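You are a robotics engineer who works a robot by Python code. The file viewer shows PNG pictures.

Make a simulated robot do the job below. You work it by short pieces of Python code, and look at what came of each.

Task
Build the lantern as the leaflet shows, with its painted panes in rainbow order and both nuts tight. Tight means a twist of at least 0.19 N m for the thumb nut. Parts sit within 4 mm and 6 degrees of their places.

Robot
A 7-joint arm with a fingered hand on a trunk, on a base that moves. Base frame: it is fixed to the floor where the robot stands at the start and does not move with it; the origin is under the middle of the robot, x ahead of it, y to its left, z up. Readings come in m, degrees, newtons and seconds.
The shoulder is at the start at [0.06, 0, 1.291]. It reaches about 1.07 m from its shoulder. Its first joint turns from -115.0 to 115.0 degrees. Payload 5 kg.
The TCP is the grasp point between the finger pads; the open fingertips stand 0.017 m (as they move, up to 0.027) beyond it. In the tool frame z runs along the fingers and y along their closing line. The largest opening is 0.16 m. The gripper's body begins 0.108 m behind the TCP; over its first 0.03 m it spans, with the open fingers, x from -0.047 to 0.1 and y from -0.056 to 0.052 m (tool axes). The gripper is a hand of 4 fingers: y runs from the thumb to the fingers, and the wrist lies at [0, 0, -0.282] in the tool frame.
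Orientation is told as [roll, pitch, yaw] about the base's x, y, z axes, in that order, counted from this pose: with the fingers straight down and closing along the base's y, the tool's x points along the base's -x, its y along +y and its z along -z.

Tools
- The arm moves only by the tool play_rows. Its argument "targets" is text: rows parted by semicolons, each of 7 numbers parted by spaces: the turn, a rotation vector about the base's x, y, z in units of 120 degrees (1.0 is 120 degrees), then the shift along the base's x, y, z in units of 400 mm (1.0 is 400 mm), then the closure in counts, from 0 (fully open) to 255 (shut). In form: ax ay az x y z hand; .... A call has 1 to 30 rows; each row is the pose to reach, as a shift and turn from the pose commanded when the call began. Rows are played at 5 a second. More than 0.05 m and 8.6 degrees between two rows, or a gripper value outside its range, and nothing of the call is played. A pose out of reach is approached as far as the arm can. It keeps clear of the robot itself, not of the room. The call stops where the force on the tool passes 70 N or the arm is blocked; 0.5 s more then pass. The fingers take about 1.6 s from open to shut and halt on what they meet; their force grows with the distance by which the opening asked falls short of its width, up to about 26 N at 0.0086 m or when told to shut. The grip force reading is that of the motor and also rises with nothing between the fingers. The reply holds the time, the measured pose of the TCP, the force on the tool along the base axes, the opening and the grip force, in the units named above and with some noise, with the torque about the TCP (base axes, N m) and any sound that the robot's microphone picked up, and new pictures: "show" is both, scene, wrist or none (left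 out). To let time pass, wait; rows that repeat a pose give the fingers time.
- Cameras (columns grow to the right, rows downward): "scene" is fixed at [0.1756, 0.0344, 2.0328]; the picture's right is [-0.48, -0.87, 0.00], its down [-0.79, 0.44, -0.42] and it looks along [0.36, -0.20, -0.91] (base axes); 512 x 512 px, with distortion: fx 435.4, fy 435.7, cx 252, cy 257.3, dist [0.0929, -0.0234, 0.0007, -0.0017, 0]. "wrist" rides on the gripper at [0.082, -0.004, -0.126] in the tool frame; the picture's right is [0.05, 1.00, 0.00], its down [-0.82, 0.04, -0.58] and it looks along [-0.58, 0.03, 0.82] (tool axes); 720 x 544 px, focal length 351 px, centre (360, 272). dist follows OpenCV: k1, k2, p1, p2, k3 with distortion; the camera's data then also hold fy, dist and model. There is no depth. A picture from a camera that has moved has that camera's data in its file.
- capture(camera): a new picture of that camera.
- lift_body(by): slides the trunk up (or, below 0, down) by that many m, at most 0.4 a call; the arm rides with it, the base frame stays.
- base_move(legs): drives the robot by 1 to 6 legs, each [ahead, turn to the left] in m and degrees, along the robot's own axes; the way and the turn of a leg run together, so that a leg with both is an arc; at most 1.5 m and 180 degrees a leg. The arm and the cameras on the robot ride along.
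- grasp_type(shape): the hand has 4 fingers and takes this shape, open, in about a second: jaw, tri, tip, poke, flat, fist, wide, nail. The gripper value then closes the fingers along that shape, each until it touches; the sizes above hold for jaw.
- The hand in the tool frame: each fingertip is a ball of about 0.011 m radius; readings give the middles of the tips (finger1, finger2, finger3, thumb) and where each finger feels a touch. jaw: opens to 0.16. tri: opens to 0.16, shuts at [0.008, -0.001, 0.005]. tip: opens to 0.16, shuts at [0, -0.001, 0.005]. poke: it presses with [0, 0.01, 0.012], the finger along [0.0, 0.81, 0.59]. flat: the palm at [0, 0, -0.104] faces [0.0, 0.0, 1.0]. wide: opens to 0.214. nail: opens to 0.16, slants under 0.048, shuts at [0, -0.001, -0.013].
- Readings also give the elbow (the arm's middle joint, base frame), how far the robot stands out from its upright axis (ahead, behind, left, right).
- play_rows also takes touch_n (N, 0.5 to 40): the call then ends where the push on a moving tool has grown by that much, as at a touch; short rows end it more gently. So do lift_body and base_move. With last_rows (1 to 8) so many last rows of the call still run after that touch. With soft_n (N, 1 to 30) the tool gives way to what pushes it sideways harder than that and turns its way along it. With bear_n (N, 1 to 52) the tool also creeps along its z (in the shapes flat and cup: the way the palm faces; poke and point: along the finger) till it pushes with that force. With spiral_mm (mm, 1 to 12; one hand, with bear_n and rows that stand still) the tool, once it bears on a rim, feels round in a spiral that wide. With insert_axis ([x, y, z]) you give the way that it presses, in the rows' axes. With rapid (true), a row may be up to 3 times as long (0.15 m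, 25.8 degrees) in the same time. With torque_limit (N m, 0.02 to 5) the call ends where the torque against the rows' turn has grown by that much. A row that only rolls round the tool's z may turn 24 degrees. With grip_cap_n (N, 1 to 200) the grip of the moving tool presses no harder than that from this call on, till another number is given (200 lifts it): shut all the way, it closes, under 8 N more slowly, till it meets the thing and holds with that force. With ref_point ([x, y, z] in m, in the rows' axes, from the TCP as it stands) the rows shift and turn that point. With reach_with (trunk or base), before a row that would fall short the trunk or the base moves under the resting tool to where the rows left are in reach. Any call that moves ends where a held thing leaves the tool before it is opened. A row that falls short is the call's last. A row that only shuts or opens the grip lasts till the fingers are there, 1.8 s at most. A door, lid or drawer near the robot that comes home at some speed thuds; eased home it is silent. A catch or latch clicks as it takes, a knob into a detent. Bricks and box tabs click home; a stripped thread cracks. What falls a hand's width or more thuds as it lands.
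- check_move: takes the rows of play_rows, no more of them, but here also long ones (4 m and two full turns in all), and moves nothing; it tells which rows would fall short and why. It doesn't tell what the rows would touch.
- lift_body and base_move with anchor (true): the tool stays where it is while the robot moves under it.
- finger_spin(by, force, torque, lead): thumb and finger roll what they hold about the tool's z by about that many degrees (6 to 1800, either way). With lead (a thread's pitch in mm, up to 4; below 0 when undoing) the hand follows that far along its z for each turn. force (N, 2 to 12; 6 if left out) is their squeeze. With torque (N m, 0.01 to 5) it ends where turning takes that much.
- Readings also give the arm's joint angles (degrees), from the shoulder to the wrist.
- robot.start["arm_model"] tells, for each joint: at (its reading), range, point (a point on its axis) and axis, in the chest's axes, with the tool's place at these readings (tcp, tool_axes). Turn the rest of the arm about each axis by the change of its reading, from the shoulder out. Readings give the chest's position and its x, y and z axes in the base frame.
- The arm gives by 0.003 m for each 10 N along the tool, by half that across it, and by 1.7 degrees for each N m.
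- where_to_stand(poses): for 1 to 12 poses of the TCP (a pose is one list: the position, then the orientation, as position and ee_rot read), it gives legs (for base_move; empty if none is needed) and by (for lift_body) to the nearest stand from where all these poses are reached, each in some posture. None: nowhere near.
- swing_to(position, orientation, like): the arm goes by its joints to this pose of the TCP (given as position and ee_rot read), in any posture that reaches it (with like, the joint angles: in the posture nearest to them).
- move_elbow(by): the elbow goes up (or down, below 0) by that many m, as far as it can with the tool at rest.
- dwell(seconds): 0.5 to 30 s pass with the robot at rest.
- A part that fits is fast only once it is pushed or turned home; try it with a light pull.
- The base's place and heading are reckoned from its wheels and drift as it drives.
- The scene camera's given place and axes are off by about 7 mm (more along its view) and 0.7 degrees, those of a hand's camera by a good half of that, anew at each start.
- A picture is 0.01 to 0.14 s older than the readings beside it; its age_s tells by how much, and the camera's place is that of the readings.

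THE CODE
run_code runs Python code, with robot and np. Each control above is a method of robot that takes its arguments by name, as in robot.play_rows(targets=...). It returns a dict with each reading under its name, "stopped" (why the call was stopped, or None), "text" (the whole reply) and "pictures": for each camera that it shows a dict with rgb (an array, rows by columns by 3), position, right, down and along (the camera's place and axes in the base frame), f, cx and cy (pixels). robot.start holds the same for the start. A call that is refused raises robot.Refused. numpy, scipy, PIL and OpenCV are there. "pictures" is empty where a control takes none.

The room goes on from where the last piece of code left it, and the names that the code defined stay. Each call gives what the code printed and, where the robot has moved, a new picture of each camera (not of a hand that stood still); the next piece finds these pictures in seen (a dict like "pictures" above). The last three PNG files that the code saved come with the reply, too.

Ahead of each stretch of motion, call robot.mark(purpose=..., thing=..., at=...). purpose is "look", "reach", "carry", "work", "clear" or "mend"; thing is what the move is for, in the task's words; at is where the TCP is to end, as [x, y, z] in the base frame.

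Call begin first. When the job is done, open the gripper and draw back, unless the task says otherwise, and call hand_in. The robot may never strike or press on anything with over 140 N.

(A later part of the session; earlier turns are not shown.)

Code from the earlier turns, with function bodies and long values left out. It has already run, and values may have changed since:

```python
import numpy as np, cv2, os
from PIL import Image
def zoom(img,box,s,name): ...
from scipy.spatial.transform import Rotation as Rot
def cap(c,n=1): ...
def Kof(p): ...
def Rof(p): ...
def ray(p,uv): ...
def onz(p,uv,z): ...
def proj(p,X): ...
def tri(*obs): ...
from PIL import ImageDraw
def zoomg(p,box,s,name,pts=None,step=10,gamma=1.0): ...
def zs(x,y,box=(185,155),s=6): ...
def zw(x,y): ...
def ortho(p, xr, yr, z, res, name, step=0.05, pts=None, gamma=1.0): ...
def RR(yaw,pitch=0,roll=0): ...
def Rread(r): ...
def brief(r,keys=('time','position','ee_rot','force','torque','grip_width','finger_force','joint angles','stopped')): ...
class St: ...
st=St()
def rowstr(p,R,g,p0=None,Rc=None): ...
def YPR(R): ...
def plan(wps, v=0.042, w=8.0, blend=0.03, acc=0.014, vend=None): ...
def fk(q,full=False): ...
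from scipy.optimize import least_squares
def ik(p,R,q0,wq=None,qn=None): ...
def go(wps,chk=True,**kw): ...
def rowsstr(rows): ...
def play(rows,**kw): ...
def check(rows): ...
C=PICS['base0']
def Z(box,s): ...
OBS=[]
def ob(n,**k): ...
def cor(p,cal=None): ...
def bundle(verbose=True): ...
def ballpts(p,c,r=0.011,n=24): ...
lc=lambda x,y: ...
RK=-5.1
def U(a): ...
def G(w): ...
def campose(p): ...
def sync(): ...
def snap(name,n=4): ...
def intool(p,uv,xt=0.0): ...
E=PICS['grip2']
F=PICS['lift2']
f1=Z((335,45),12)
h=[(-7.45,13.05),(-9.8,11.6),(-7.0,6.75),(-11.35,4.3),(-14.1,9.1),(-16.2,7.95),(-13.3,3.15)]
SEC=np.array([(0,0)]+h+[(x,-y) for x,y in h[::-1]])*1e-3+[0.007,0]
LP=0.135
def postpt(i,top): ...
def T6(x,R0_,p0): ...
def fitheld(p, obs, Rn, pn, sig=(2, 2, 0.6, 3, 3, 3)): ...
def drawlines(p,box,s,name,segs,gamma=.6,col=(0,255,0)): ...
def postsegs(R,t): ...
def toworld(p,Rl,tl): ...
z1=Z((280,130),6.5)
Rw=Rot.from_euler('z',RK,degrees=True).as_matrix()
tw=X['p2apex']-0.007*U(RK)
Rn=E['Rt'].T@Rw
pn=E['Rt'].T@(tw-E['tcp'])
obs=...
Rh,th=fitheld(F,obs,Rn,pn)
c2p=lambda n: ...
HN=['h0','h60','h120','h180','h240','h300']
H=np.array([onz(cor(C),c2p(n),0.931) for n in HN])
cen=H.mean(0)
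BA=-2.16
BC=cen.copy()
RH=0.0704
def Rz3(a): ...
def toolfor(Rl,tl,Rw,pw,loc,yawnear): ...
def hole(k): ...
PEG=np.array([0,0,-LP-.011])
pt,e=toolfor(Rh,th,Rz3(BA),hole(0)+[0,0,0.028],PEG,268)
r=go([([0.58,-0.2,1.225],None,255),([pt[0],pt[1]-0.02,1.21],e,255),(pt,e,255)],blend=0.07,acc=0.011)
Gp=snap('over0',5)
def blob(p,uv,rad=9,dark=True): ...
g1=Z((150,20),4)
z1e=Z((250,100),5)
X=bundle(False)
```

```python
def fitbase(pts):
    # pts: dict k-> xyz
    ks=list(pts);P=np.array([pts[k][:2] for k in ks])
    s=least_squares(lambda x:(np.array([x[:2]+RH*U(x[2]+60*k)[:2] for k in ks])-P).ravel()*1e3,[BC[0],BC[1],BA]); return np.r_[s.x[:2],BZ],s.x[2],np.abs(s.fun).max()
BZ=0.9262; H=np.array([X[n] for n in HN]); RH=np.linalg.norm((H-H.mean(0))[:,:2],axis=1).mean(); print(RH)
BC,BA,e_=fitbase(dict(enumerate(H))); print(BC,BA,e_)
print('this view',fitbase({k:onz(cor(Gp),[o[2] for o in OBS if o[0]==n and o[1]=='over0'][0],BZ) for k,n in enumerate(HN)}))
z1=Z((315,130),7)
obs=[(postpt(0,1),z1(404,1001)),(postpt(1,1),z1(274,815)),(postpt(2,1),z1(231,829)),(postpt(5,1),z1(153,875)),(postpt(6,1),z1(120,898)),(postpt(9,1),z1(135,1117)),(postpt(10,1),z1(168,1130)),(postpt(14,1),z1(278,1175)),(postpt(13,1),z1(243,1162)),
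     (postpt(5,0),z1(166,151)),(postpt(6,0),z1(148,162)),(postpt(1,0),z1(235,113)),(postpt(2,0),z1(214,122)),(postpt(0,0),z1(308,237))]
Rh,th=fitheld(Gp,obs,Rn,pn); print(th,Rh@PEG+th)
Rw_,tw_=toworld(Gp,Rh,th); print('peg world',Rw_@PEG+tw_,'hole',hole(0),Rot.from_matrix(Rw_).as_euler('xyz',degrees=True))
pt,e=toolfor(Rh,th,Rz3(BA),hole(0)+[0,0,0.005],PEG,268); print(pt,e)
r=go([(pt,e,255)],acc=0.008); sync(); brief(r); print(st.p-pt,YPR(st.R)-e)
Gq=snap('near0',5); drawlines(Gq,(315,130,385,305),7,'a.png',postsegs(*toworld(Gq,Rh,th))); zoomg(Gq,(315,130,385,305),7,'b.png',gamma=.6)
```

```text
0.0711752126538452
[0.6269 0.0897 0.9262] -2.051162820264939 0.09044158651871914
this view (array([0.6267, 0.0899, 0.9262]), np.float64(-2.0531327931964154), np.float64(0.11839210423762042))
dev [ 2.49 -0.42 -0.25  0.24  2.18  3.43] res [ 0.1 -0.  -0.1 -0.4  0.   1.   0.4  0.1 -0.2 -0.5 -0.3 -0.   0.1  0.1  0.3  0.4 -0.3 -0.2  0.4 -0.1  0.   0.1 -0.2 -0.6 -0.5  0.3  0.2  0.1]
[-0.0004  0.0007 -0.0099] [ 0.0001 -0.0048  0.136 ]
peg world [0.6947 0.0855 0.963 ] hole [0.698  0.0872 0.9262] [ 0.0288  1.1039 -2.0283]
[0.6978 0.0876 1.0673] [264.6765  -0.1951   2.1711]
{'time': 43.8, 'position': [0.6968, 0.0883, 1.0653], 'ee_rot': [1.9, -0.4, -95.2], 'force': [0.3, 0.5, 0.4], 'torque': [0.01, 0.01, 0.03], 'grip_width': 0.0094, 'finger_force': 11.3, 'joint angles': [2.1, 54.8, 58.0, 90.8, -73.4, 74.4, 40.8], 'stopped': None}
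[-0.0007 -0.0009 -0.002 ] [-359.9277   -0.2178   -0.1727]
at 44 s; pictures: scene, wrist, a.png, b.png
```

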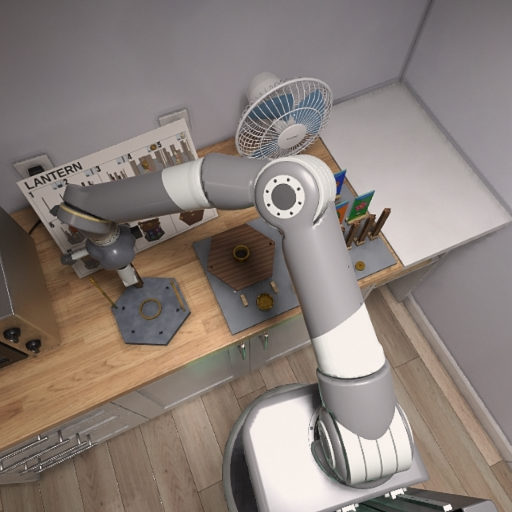

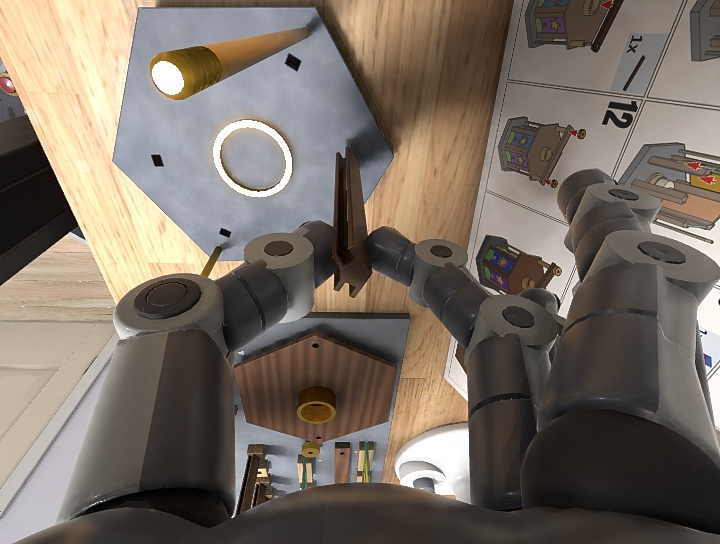

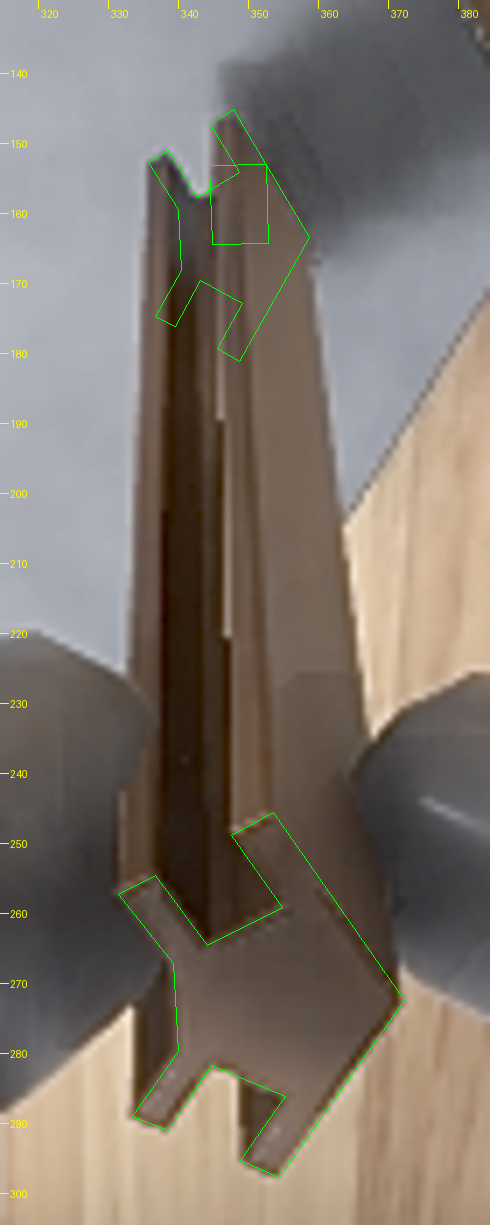

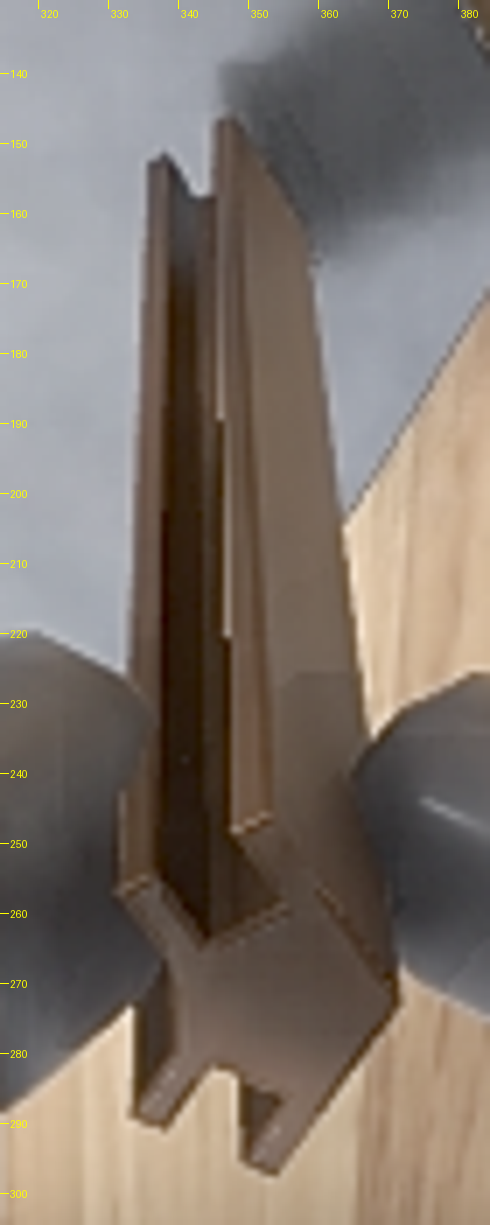

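```python
def viewbase(p,ks,rad=10):
    q=cor(p);pts={}
    for k in ks:
        uv=proj(q,hole(k))[0]; b=blob(p,uv,rad); b=blob(p,b,rad); pts[k]=onz(q,b,BZ)
    c,a,e=fitbase(pts); print('base',c,round(a,2),'err',round(e,2),'shift',((c-BC)*1e3).round(1)); return c,a
c,a=viewbase(Gq,[1,3,4],12)
Rw_,tw_=toworld(Gq,Rh,th); h0=c+RH*U(a); print('peg-hole mm',((Rw_@PEG+tw_-h0)*1e3).round(1))
pt,e=toolfor(Rh,th,Rz3(a),h0+[0,0,0.002],PEG,268)
r=play([(pt,RR(*e),255)]*2); sync(); brief(r); print(st.p-pt,YPR(st.R)-e)
Gq=snap('near0b',5); c,a=viewbase(Gq,[1,3,4],12)
Rw_,tw_=toworld(Gq,Rh,th); h0=c+RH*U(a); print('peg-hole mm',((Rw_@PEG+tw_-h0)*1e3).round(1))
drawlines(Gq,(315,130,385,305),7,'a.png',postsegs(*toworld(Gq,Rh,th)))
```

```text
base [0.6265 0.0887 0.9262] -2.0 err 0.14 shift [-0.4 -1.   0. ]
peg-hole mm [-0.8 -0.4  3. ]
{'time': 44.5, 'position': [0.6981, 0.0877, 1.0643], 'ee_rot': [2.2, 0.2, -95.2], 'force': [0.0, 0.0, 0.1], 'torque': [-0.03, -0.06, -0.02], 'grip_width': 0.0094, 'finger_force': 11.6, 'joint angles': [2.5, 54.9, 58.1, 91.1, -73.4, 73.6, 41.1], 'stopped': None}
[ 0.0007  0.0003 -0.0007] [-359.9529    0.3032    0.0089]
base [0.6259 0.0888 0.9262] -1.99 err 0.14 shift [-1.  -0.9  0. ]
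peg-hole mm [1.5 0.8 1.3]
at 45 s; pictures: scene, wrist, a.png
```

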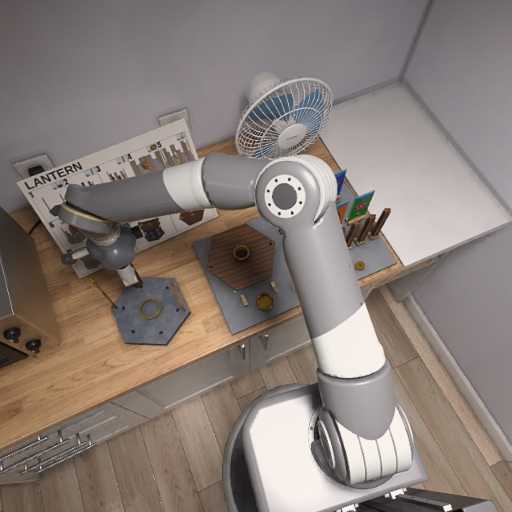

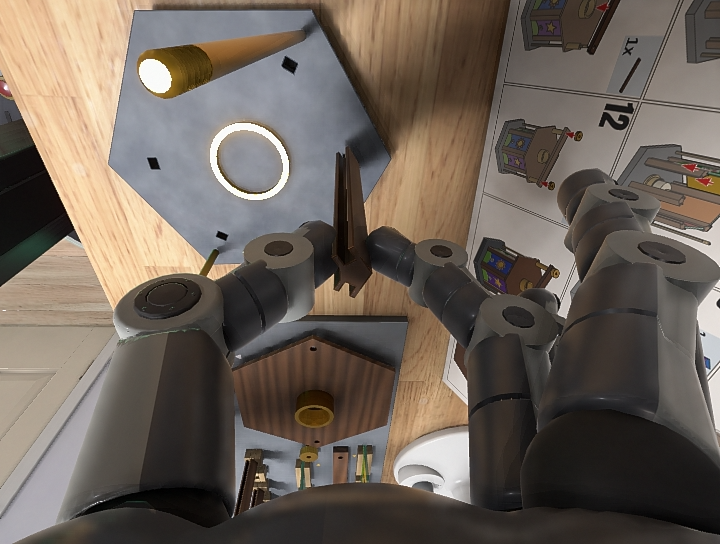

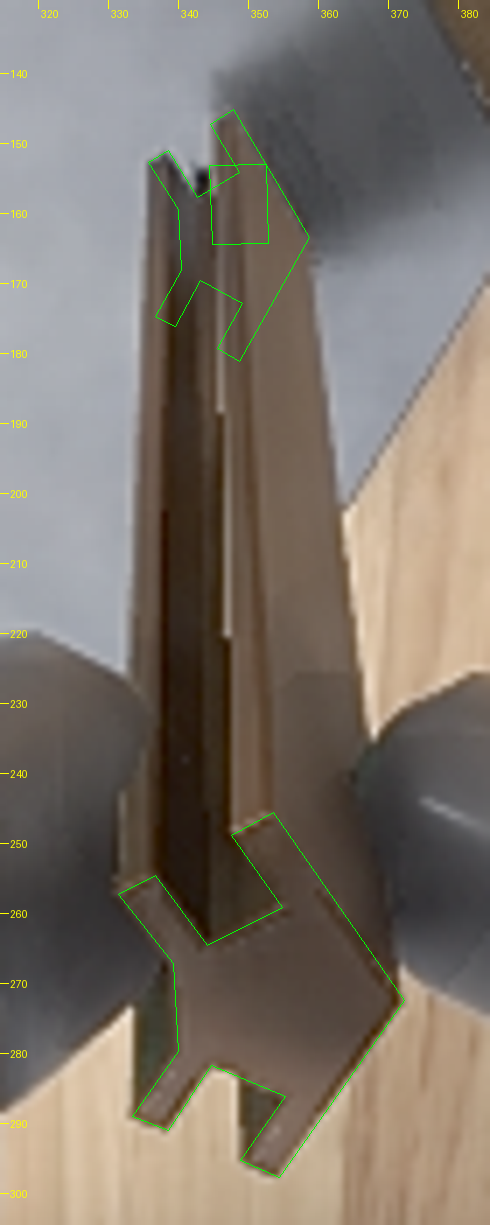

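```python
p=st.p+np.array([-0.0013,-0.0007,0]); Rc=st.R.copy(); z0=st.p[2]
rows=[(p,Rc,255),(p,Rc,255)]+[(p-[0,0,0.002*i],Rc,255) for i in range(1,8)]
r=play(rows,touch_n=3); sync(); brief(r); print((st.p-p)*1e3)
Gq=snap('in0',5); c,a=viewbase(Gq,[1,3,4],12)
Rw_,tw_=toworld(Gq,Rh,th); h0=c+RH*U(a); print('peg-hole mm',((Rw_@PEG+tw_-h0)*1e3).round(1))
drawlines(Gq,(315,130,385,305),7,'a.png',postsegs(*toworld(Gq,Rh,th)))
```

```text
{'time': 46.1, 'position': [0.6979, 0.0888, 1.0612], 'ee_rot': [2.2, 0.2, -95.2], 'force': [0.6, -0.5, 0.7], 'torque': [0.01, 0.01, -0.01], 'grip_width': 0.0089, 'finger_force': 15.7, 'joint angles': [2.4, 55.0, 58.0, 91.4, -73.4, 73.2, 41.5], 'stopped': "stopped in row 5: the force on the tool changed by as much as was asked; the commanded pose now lies on the row's line, as far along as the tool got"}
[ 0.6202  0.5233 -1.9787]
base [0.6265 0.0881 0.9262] -1.9 err 0.26 shift [-0.4 -1.6  0. ]
peg-hole mm [ 0.1  1.3 -0.7]
at 46 s; pictures: scene, wrist, a.png
```

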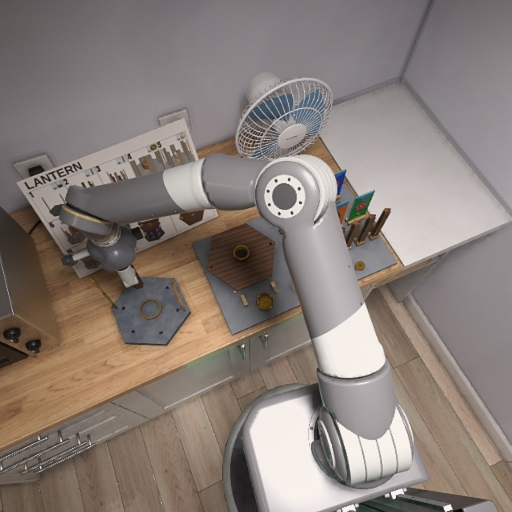

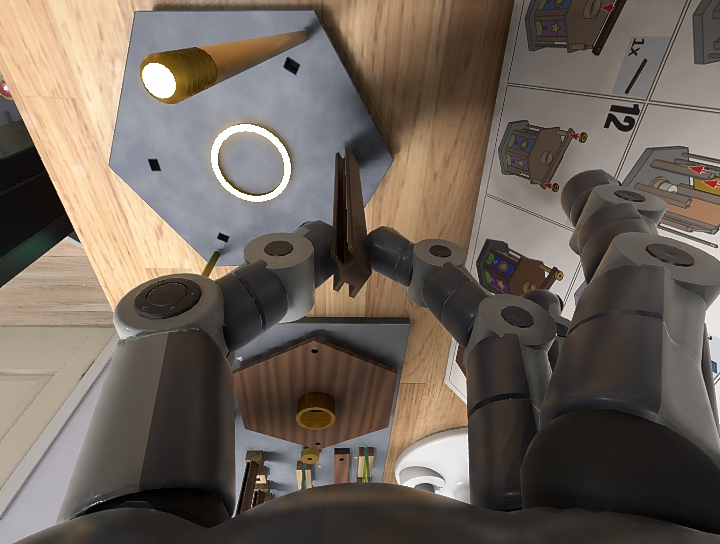

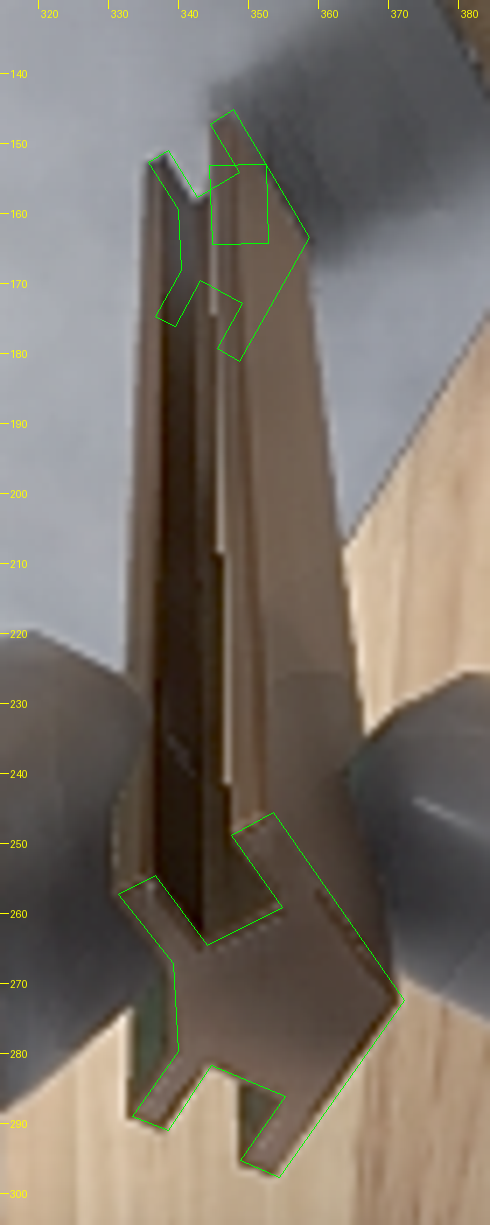

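```python
p=st.p+np.array([0.0003,-0.0013,0.0003]); Rc=st.R.copy()
r=play([(p,Rc,255)]); sync(); brief(r); print((st.p-p)*1e3)
Gq=snap('in0',5); c,a=viewbase(Gq,[1,3,4],12)
Rw_,tw_=toworld(Gq,Rh,th); h0=c+RH*U(a); dd=Rw_@PEG+tw_-h0; print('peg-hole mm',(dd*1e3).round(1))
drawlines(Gq,(315,130,385,305),7,'a.png',postsegs(*toworld(Gq,Rh,th)))
```

```text
{'time': 46.5, 'position': [0.6978, 0.0888, 1.0613], 'ee_rot': [2.2, 0.2, -95.2], 'force': [0.3, -0.8, 0.3], 'torque': [-0.01, 0.04, -0.01], 'grip_width': 0.0088, 'finger_force': 11.9, 'joint angles': [2.4, 55.0, 58.0, 91.4, -73.4, 73.2, 41.5], 'stopped': None}
[-0.3949  1.4054 -0.1034]
base [0.6264 0.0882 0.9262] -1.92 err 0.25 shift [-0.5 -1.5  0. ]
peg-hole mm [ 0.2  1.4 -0.5]
at 47 s; pictures: scene, wrist, a.png
```

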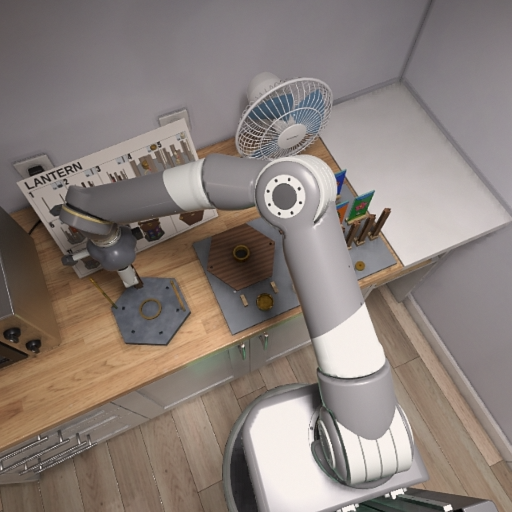

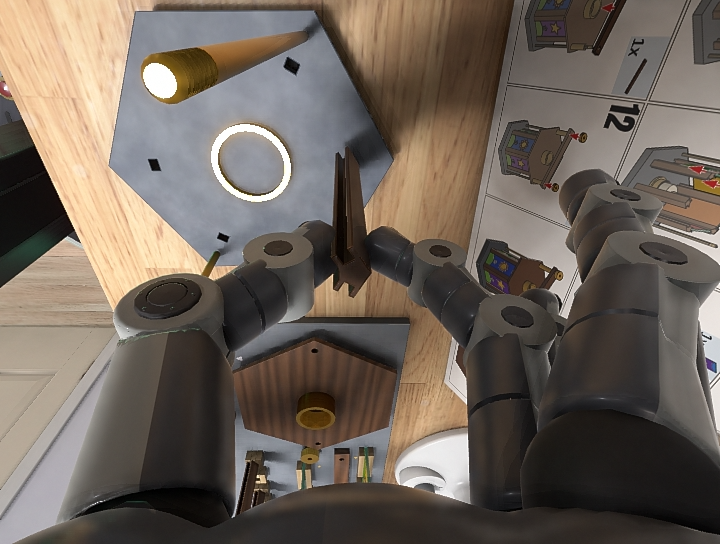

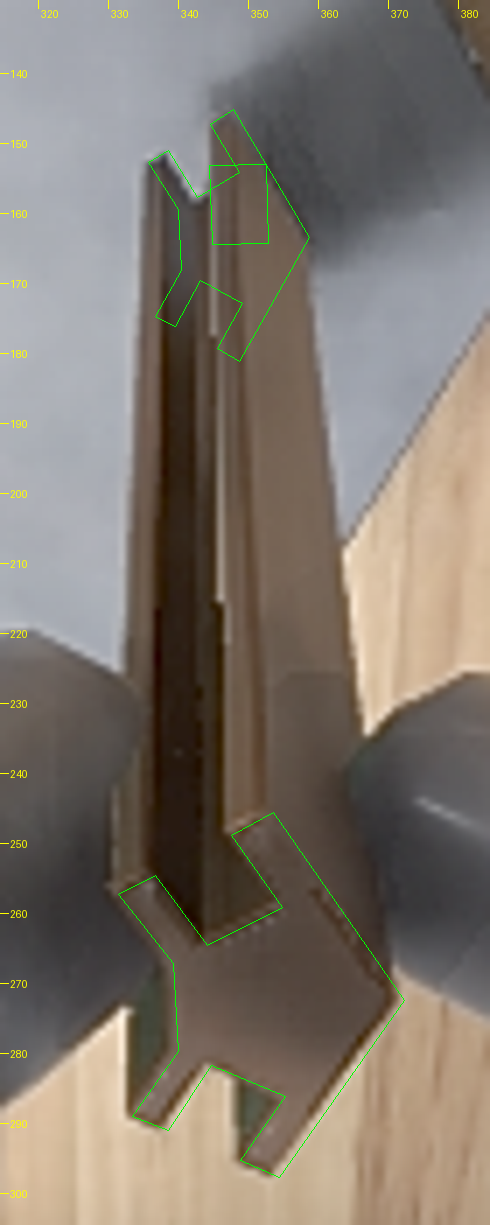

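```python
r=robot.dwell(seconds=0.6); st.last=r; sync(); brief(r); print(r['mean force'],(st.p-p)*1e3)
Gq=snap('in0',5); c,a=viewbase(Gq,[1,3,4],12)
Rw_,tw_=toworld(Gq,Rh,th); h0=c+RH*U(a); dd=Rw_@PEG+tw_-h0; print('peg-hole mm',(dd*1e3).round(1))
```

```text
{'time': 47.1, 'position': [0.6979, 0.0888, 1.0612], 'ee_rot': [2.2, 0.2, -95.2], 'force': [-0.3, -0.8, 1.4], 'torque': [0.02, 0.0, 0.0], 'grip_width': 0.0093, 'finger_force': 12.1, 'joint angles': [2.4, 55.0, 58.0, 91.4, -73.4, 73.2, 41.5], 'stopped': None}
[-0.12, -0.19, 1.41] [-0.2867  1.291  -0.194 ]
base [0.6265 0.0881 0.9262] -1.92 err 0.27 shift [-0.4 -1.6  0. ]
peg-hole mm [ 0.3  1.4 -0.6]
at 47 s; pictures: scene, wrist
```

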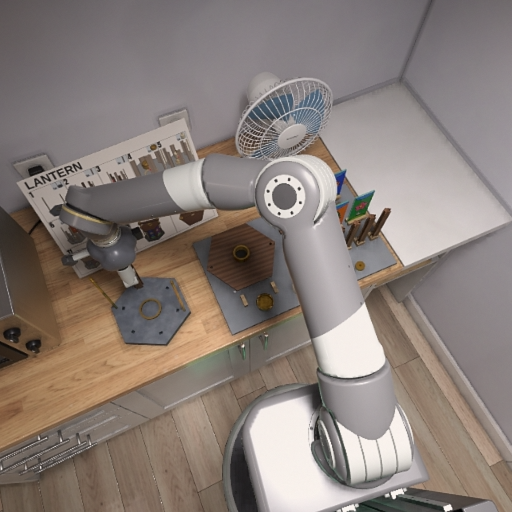

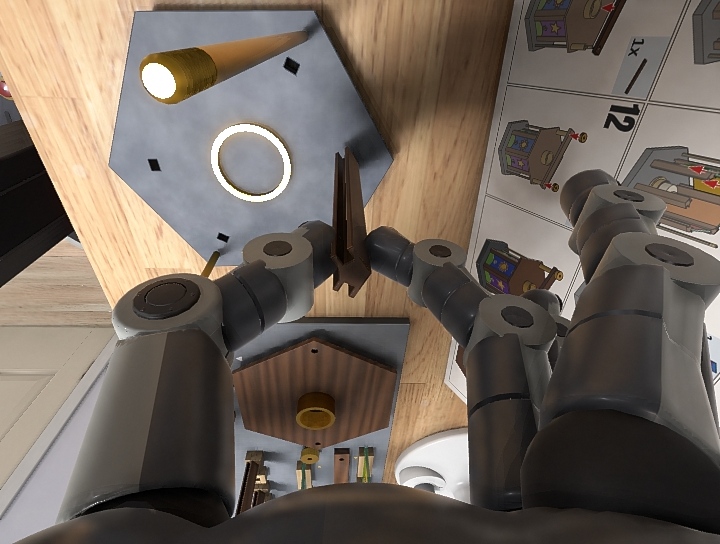

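```python
def nudge(d,n=2,**kw):
    p=st.p+np.array(d)*1e-3; p0=st.p.copy(); r=play([(p,st.R.copy(),st.g)]*n,**kw); sync(); print('asked',np.round(d,1),'moved',((st.p-p0)*1e3).round(1),r['joint angles'],r['force'],r['stopped']); return r
r=nudge([0.2,-1.3,0.7])
Gq=snap('in0',5); c,a=viewbase(Gq,[1,3,4],12)
Rw_,tw_=toworld(Gq,Rh,th); h0=c+RH*U(a); dd=Rw_@PEG+tw_-h0; print('peg-hole mm',(dd*1e3).round(1))
drawlines(Gq,(315,130,385,305),7,'a.png',postsegs(*toworld(Gq,Rh,th)))
```

```text
asked [ 0.2 -1.3  0.7] moved [ 0.2 -2.6  0.9] [2.7, 54.8, 58.0, 91.6, -73.3, 73.1, 41.3] [-0.8, 0.4, -0.4] None
base [0.6265 0.0881 0.9262] -1.91 err 0.28 shift [-0.4 -1.6  0. ]
peg-hole mm [ 0.4 -1.3  0.3]
at 48 s; pictures: scene, wrist, a.png
```

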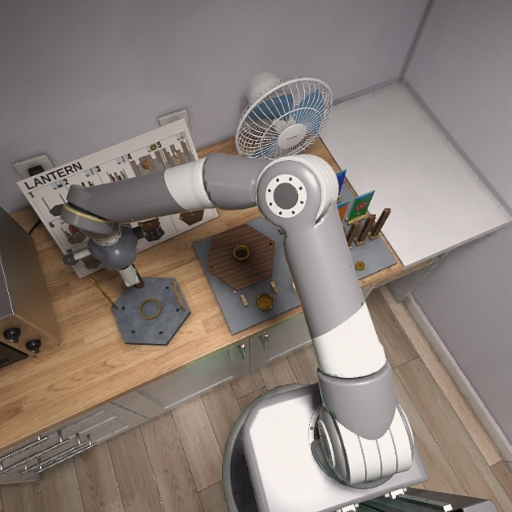

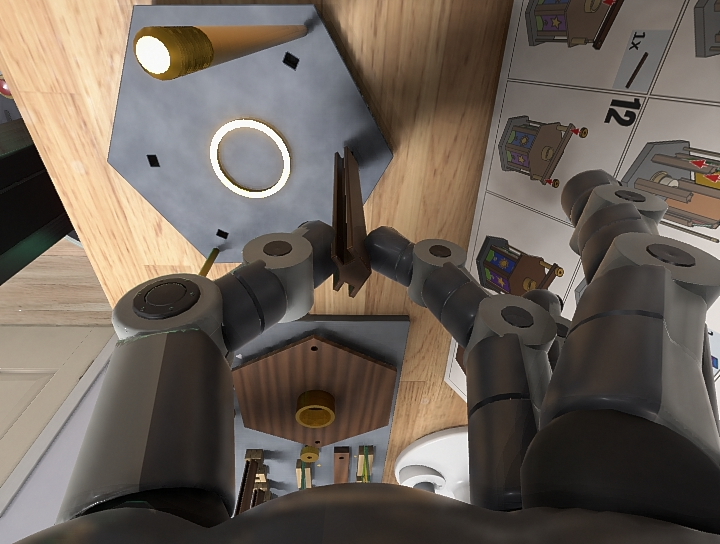

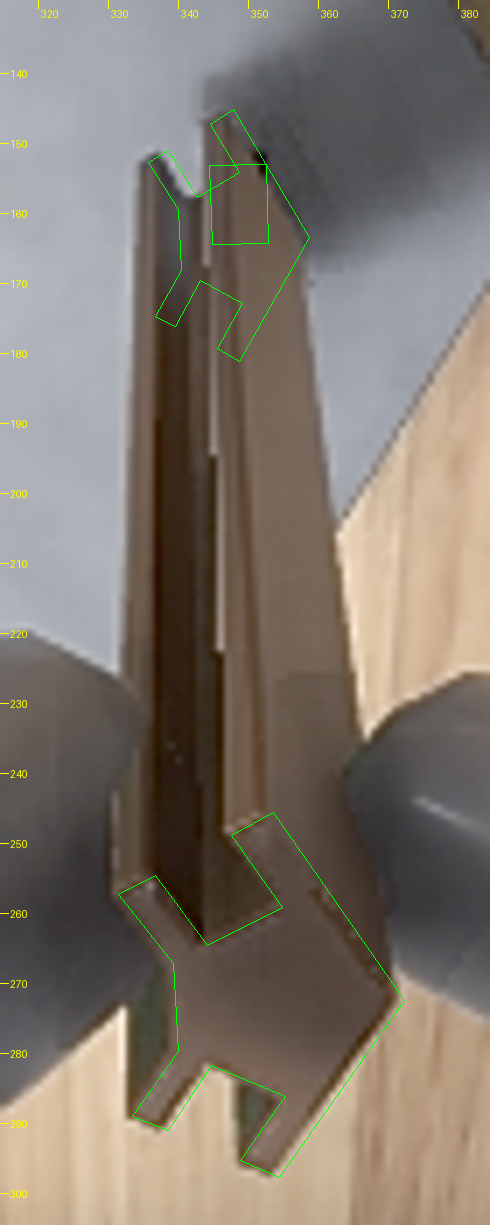

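```python
p=st.p+np.array([0.0005,0.0013,0.002]); Rc=st.R.copy(); p0=st.p.copy()
rows=[(p,Rc,255),(p,Rc,255)]+[(p-[0,0,0.0025*i],Rc,255) for i in range(1,8)]
r=play(rows,touch_n=3); sync(); brief(r); print((st.p-p0)*1e3)
Gq=snap('in0',5); c,a=viewbase(Gq,[1,3,4],12)
Rw_,tw_=toworld(Gq,Rh,th); h0=c+RH*U(a); print('peg-hole mm',((Rw_@PEG+tw_-h0)*1e3).round(1))
drawlines(Gq,(315,130,385,305),7,'a.png',postsegs(*toworld(Gq,Rh,th)))
```

```text
{'time': 50.3, 'position': [0.6991, 0.0864, 1.0474], 'ee_rot': [2.2, 0.2, -95.2], 'force': [-0.2, -0.6, 1.1], 'torque': [0.02, 0.02, -0.02], 'grip_width': 0.0099, 'finger_force': 15.5, 'joint angles': [1.9, 56.0, 56.9, 91.2, -73.6, 71.9, 42.1], 'stopped': "stopped in row 9: the force on the tool changed by as much as was asked; the commanded pose now lies on the row's line, as far along as the tool got"}
[  0.2464   2.6932 -14.9628]
base [0.6253 0.0893 0.9262] -1.97 err 0.08 shift [-1.6 -0.4  0. ]
peg-hole mm [  1.7   0.3 -14.6]
at 50 s; pictures: scene, wrist, a.png
```

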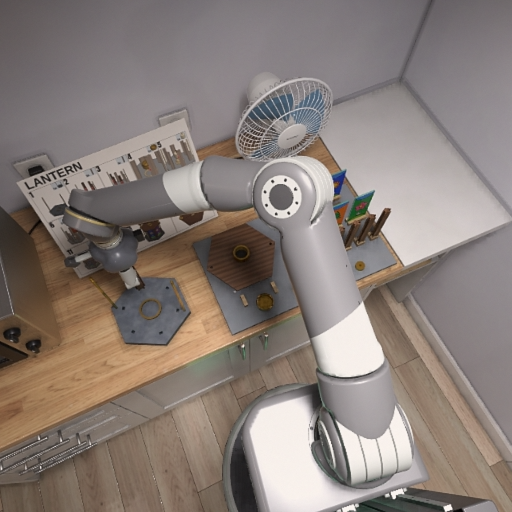

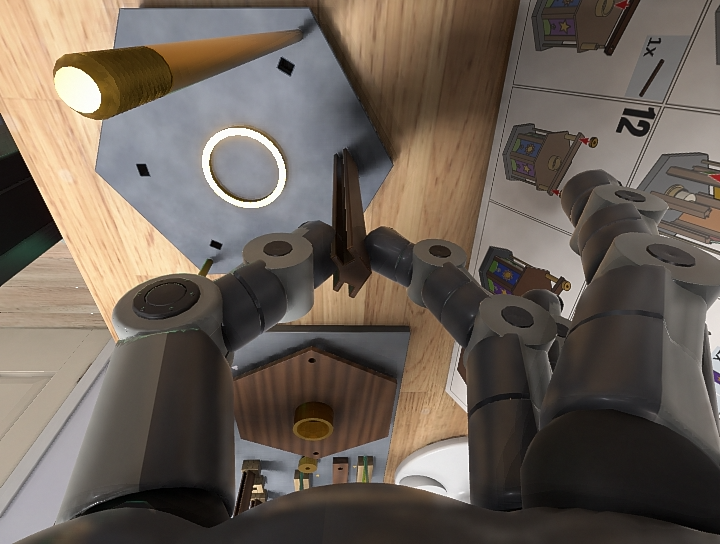

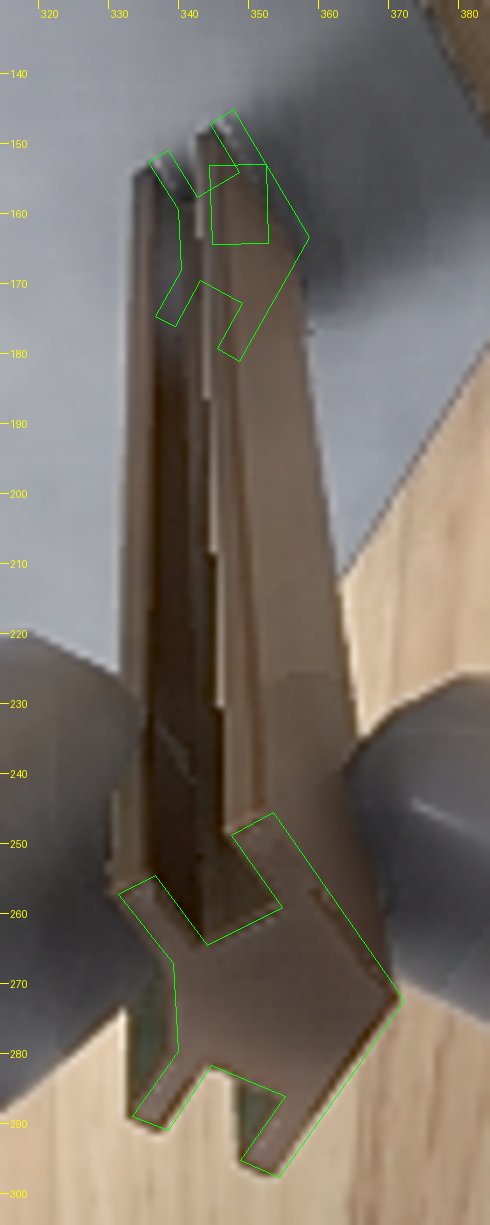

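```python
robot.mark(purpose='work',thing='press the post home',at=list(st.p))
p0=st.p.copy()
r=play([(st.p,st.R,255)]*6,bear_n=10); sync(); print(r['text']); print((st.p-p0)*1e3)
Gq=snap('in0b',5); drawlines(Gq,(315,130,385,305),7,'a.png',postsegs(*toworld(Gq,Rh,th)))
```

```text
time: 51.6
position: [0.6988, 0.0865, 1.0467]
ee_rot: [2.3, 0.3, -95.2]
force: [-0.3, -0.9, 8.2]
mean force: [-0.55, -0.13, 6.95]
torque: [0.02, 0.01, 0.0]
grip_width: 0.0099
finger_force: 25.8
shape: tip
fingertips: [[0.0299, 0.0946, 0.0047], [-0.0004, 0.0127, 0.0049], [-0.0301, 0.0948, 0.0032], [0.0002, -0.0156, 0.0033]]
touch: [-, [0.0009, 0.0069, 0.0053], -, [0.0013, -0.0072, 0.0043]]
joint angles: [1.8, 56.1, 56.7, 91.3, -73.7, 71.5, 42.3]
elbow: [0.4631, -0.1933, 1.4862]
joints allow a turn about the tool's z of: [230.0, -210.0]
trunk travel left (down, up): [-0.901, 0.089]
robot x, y, heading: [0.074, -0.1222, -13.4]
stands out: [0.673, 0.302, 0.455, 0.345]
chest position: [0.0713, -0.1236, 1.2919]
chest axes: [[0.973, -0.2308, 0.0004], [0.2308, 0.973, 0.0002], [-0.0005, -0.0001, 1.0]]
[ 1.0905 -0.2335 -1.5362]
at 52 s; pictures: scene, wrist, a.png
```

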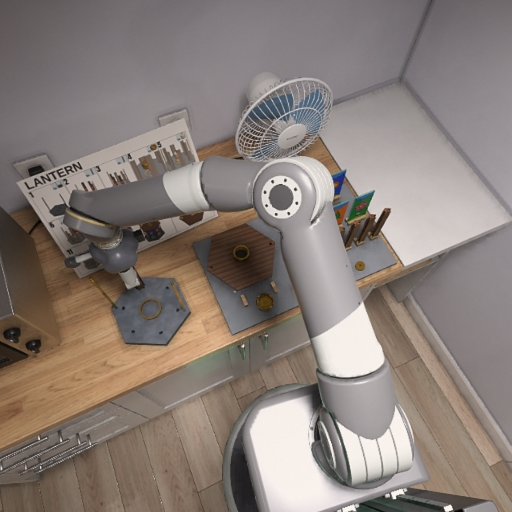

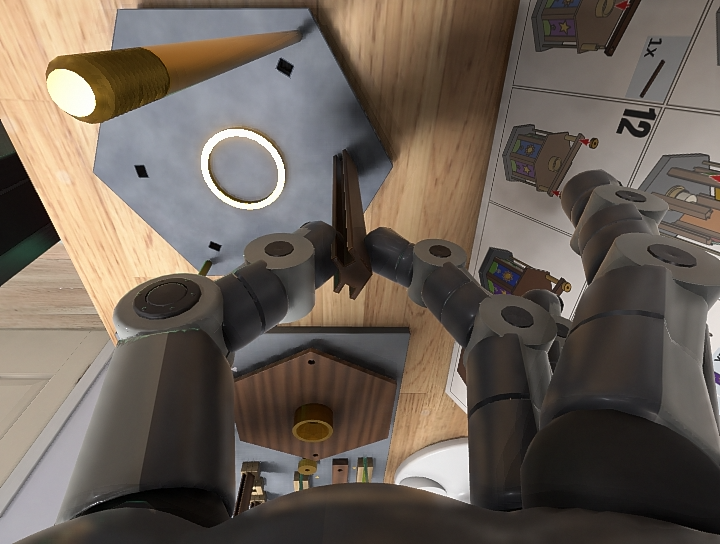

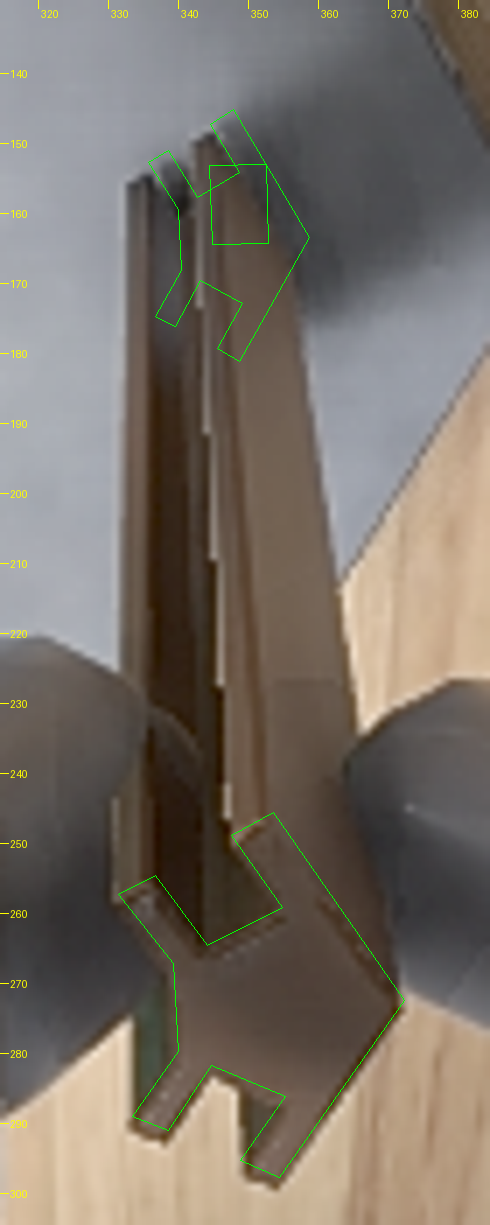

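```python
LP=0.1315; PEG=np.array([0,0,-0.146])
robot.mark(purpose='clear',thing='post in the back hole',at=list(st.p+[0,0,0.11]))
p=st.p.copy(); Rc=st.R.copy()
r=play([(p+[0,0,0.001],Rc,G(0.036))]*3); sync(); brief(r)
Gq=snap('rel0',4); zoomg(Gq,(285,130,425,305),6,'a.png',gamma=.6)
```

```text
{'time': 53.9, 'position': [0.6992, 0.0876, 1.043], 'ee_rot': [2.2, 0.2, -95.2], 'force': [0.0, -0.9, 0.8], 'torque': [0.01, 0.0, 0.0], 'grip_width': 0.0368, 'finger_force': 0.2, 'joint angles': [1.6, 56.3, 56.5, 91.3, -73.7, 71.3, 42.4], 'stopped': None}
at 54 s; pictures: scene, wrist, a.png
```

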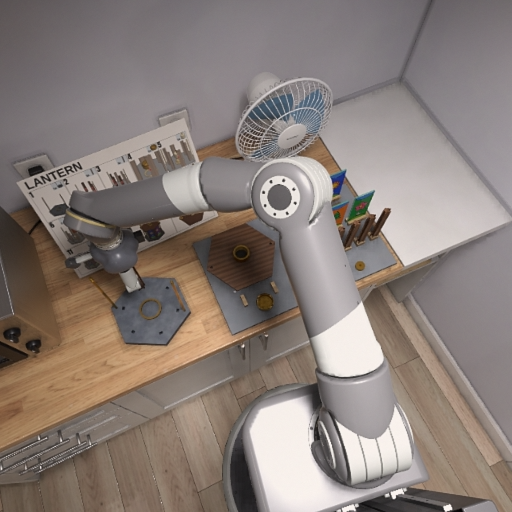

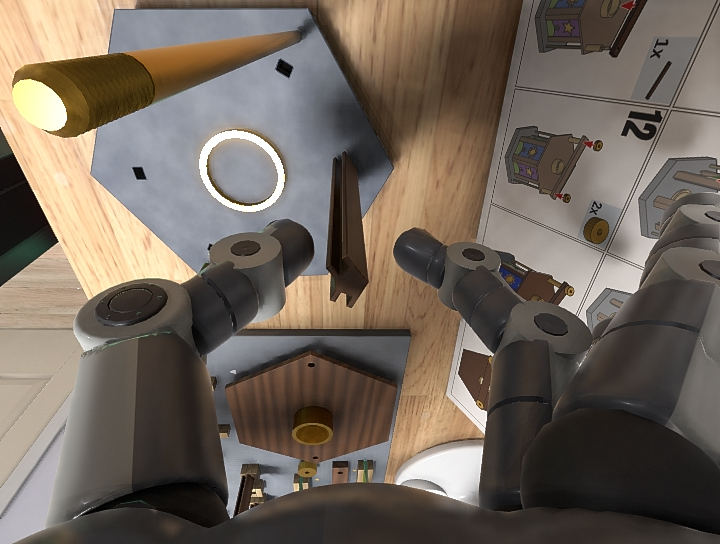

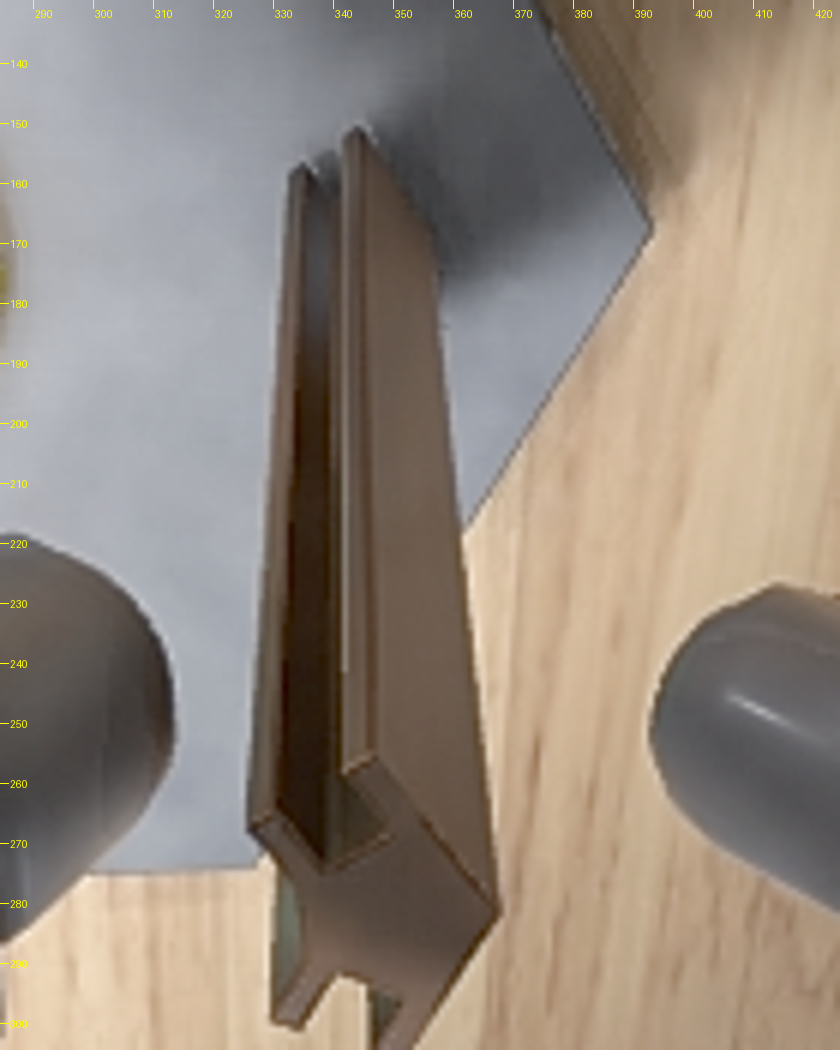

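```python
apex={i:X['p%dapex'%i].copy() for i in range(1,7)}
p=st.p.copy()
gp=apex[1]-0.0078*U(RK)+0.0005*U(RK+90); gp[2]=1.055
r=go([([p[0],p[1],1.18],265,G(0.036)),([0.60,-0.12,1.18],310,G(0.044))],blend=0.04,acc=0.014,w=11) if False else None
robot.mark(purpose='reach',thing='post for the hole by the near rod',at=list(gp))
r=go([([p[0],p[1],1.19],265,G(0.036)),([0.57,-0.22,1.18],340,G(0.046)),([gp[0],gp[1],1.13],360+RK,G(0.046)),(gp,360+RK,G(0.046))],blend=[0.035,0.08,0.035],acc=0.012,w=11); sync(); brief(r); print((st.p-gp)*1e3,YPR(st.R))
E=snap('pre1',4)
Rw=Rz3(RK); tw=apex[1]-0.007*U(RK)
drawlines(E,(270,130,440,330),5.5,'a.png',postsegs(Rw,tw))
```

```text
{'time': 58.0, 'position': [0.5394, -0.3305, 1.0538], 'ee_rot': [0.2, -0.1, -5.1], 'force': [-0.3, 0.3, 1.1], 'torque': [0.02, -0.03, 0.0], 'grip_width': 0.0461, 'finger_force': 0.1, 'joint angles': [69.9, 52.7, 73.9, 120.9, -81.2, 70.3, -79.9], 'stopped': None}
[ 0.4569 -0.195   0.1705] [-4.9858 -0.1042  0.2646]
at 58 s; pictures: scene, wrist, a.png
```

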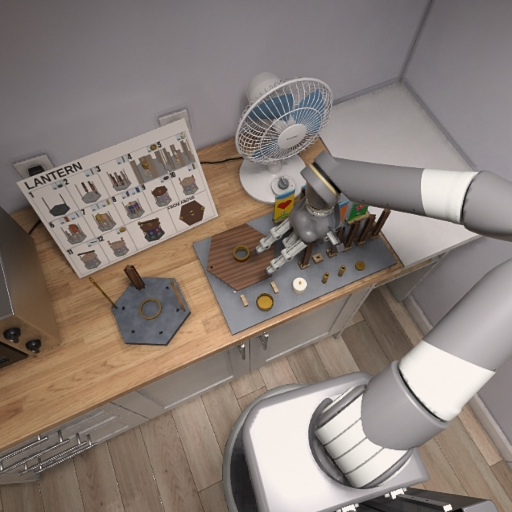

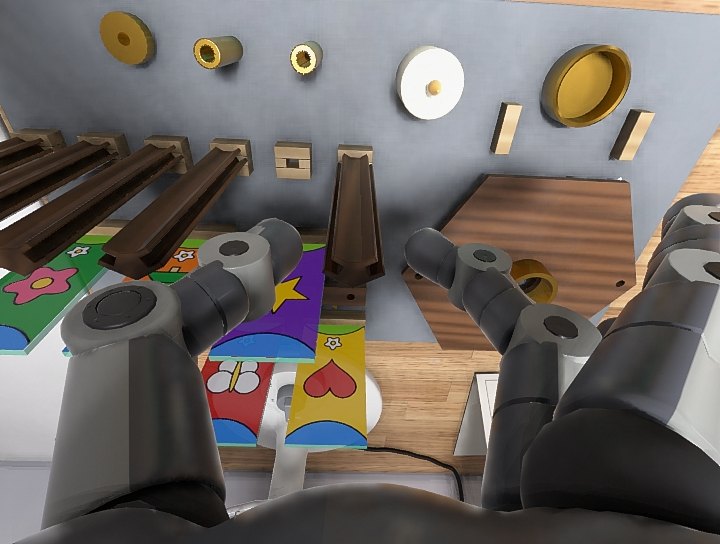

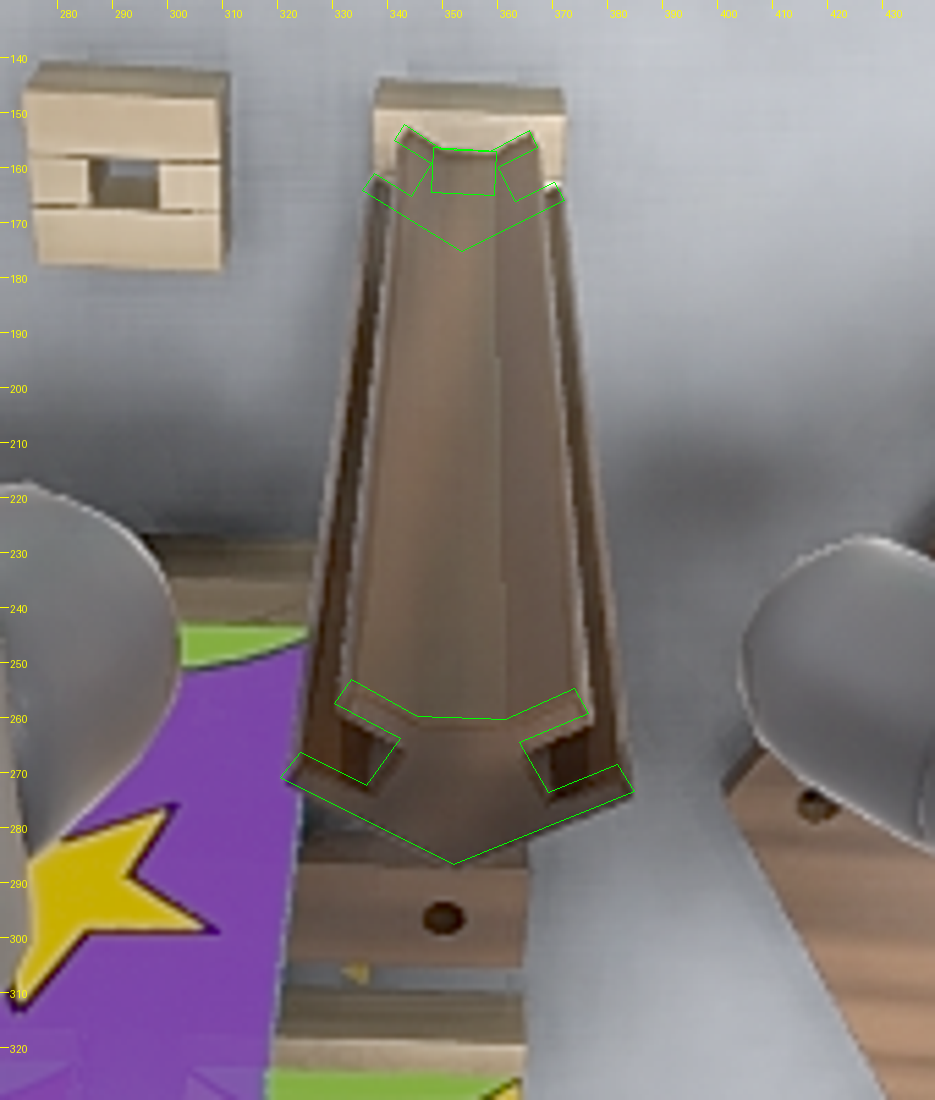

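```python
def grip(g,n=2,**kw):
    r=play([(st.p,st.R,g)]*n,**kw); sync(); print('t',r['time'],'w',r['grip_width'],'F',r['finger_force'],'touch',r.get('touch'),'tips',r['fingertips'],'force',r['force'],r['stopped']); return r
r=grip(255,3,grip_cap_n=13)
E=snap('grip1',4); drawlines(E,(270,130,440,330),5.5,'a.png',postsegs(Rw,tw))
```

```text
t 59.9 w 0.0229 F 12.8 touch [None, [-0.0004, 0.0109, 0.0068], None, [0.0003, -0.0146, 0.0029]] tips [[0.0304, 0.111, -0.0041], [-0.0001, 0.0189, 0.0057], [-0.0302, 0.1111, -0.0034], [-0.0003, -0.0251, 0.0043]] force [0.0, 0.6, -0.7] None
at 60 s; pictures: scene, wrist, a.png
```

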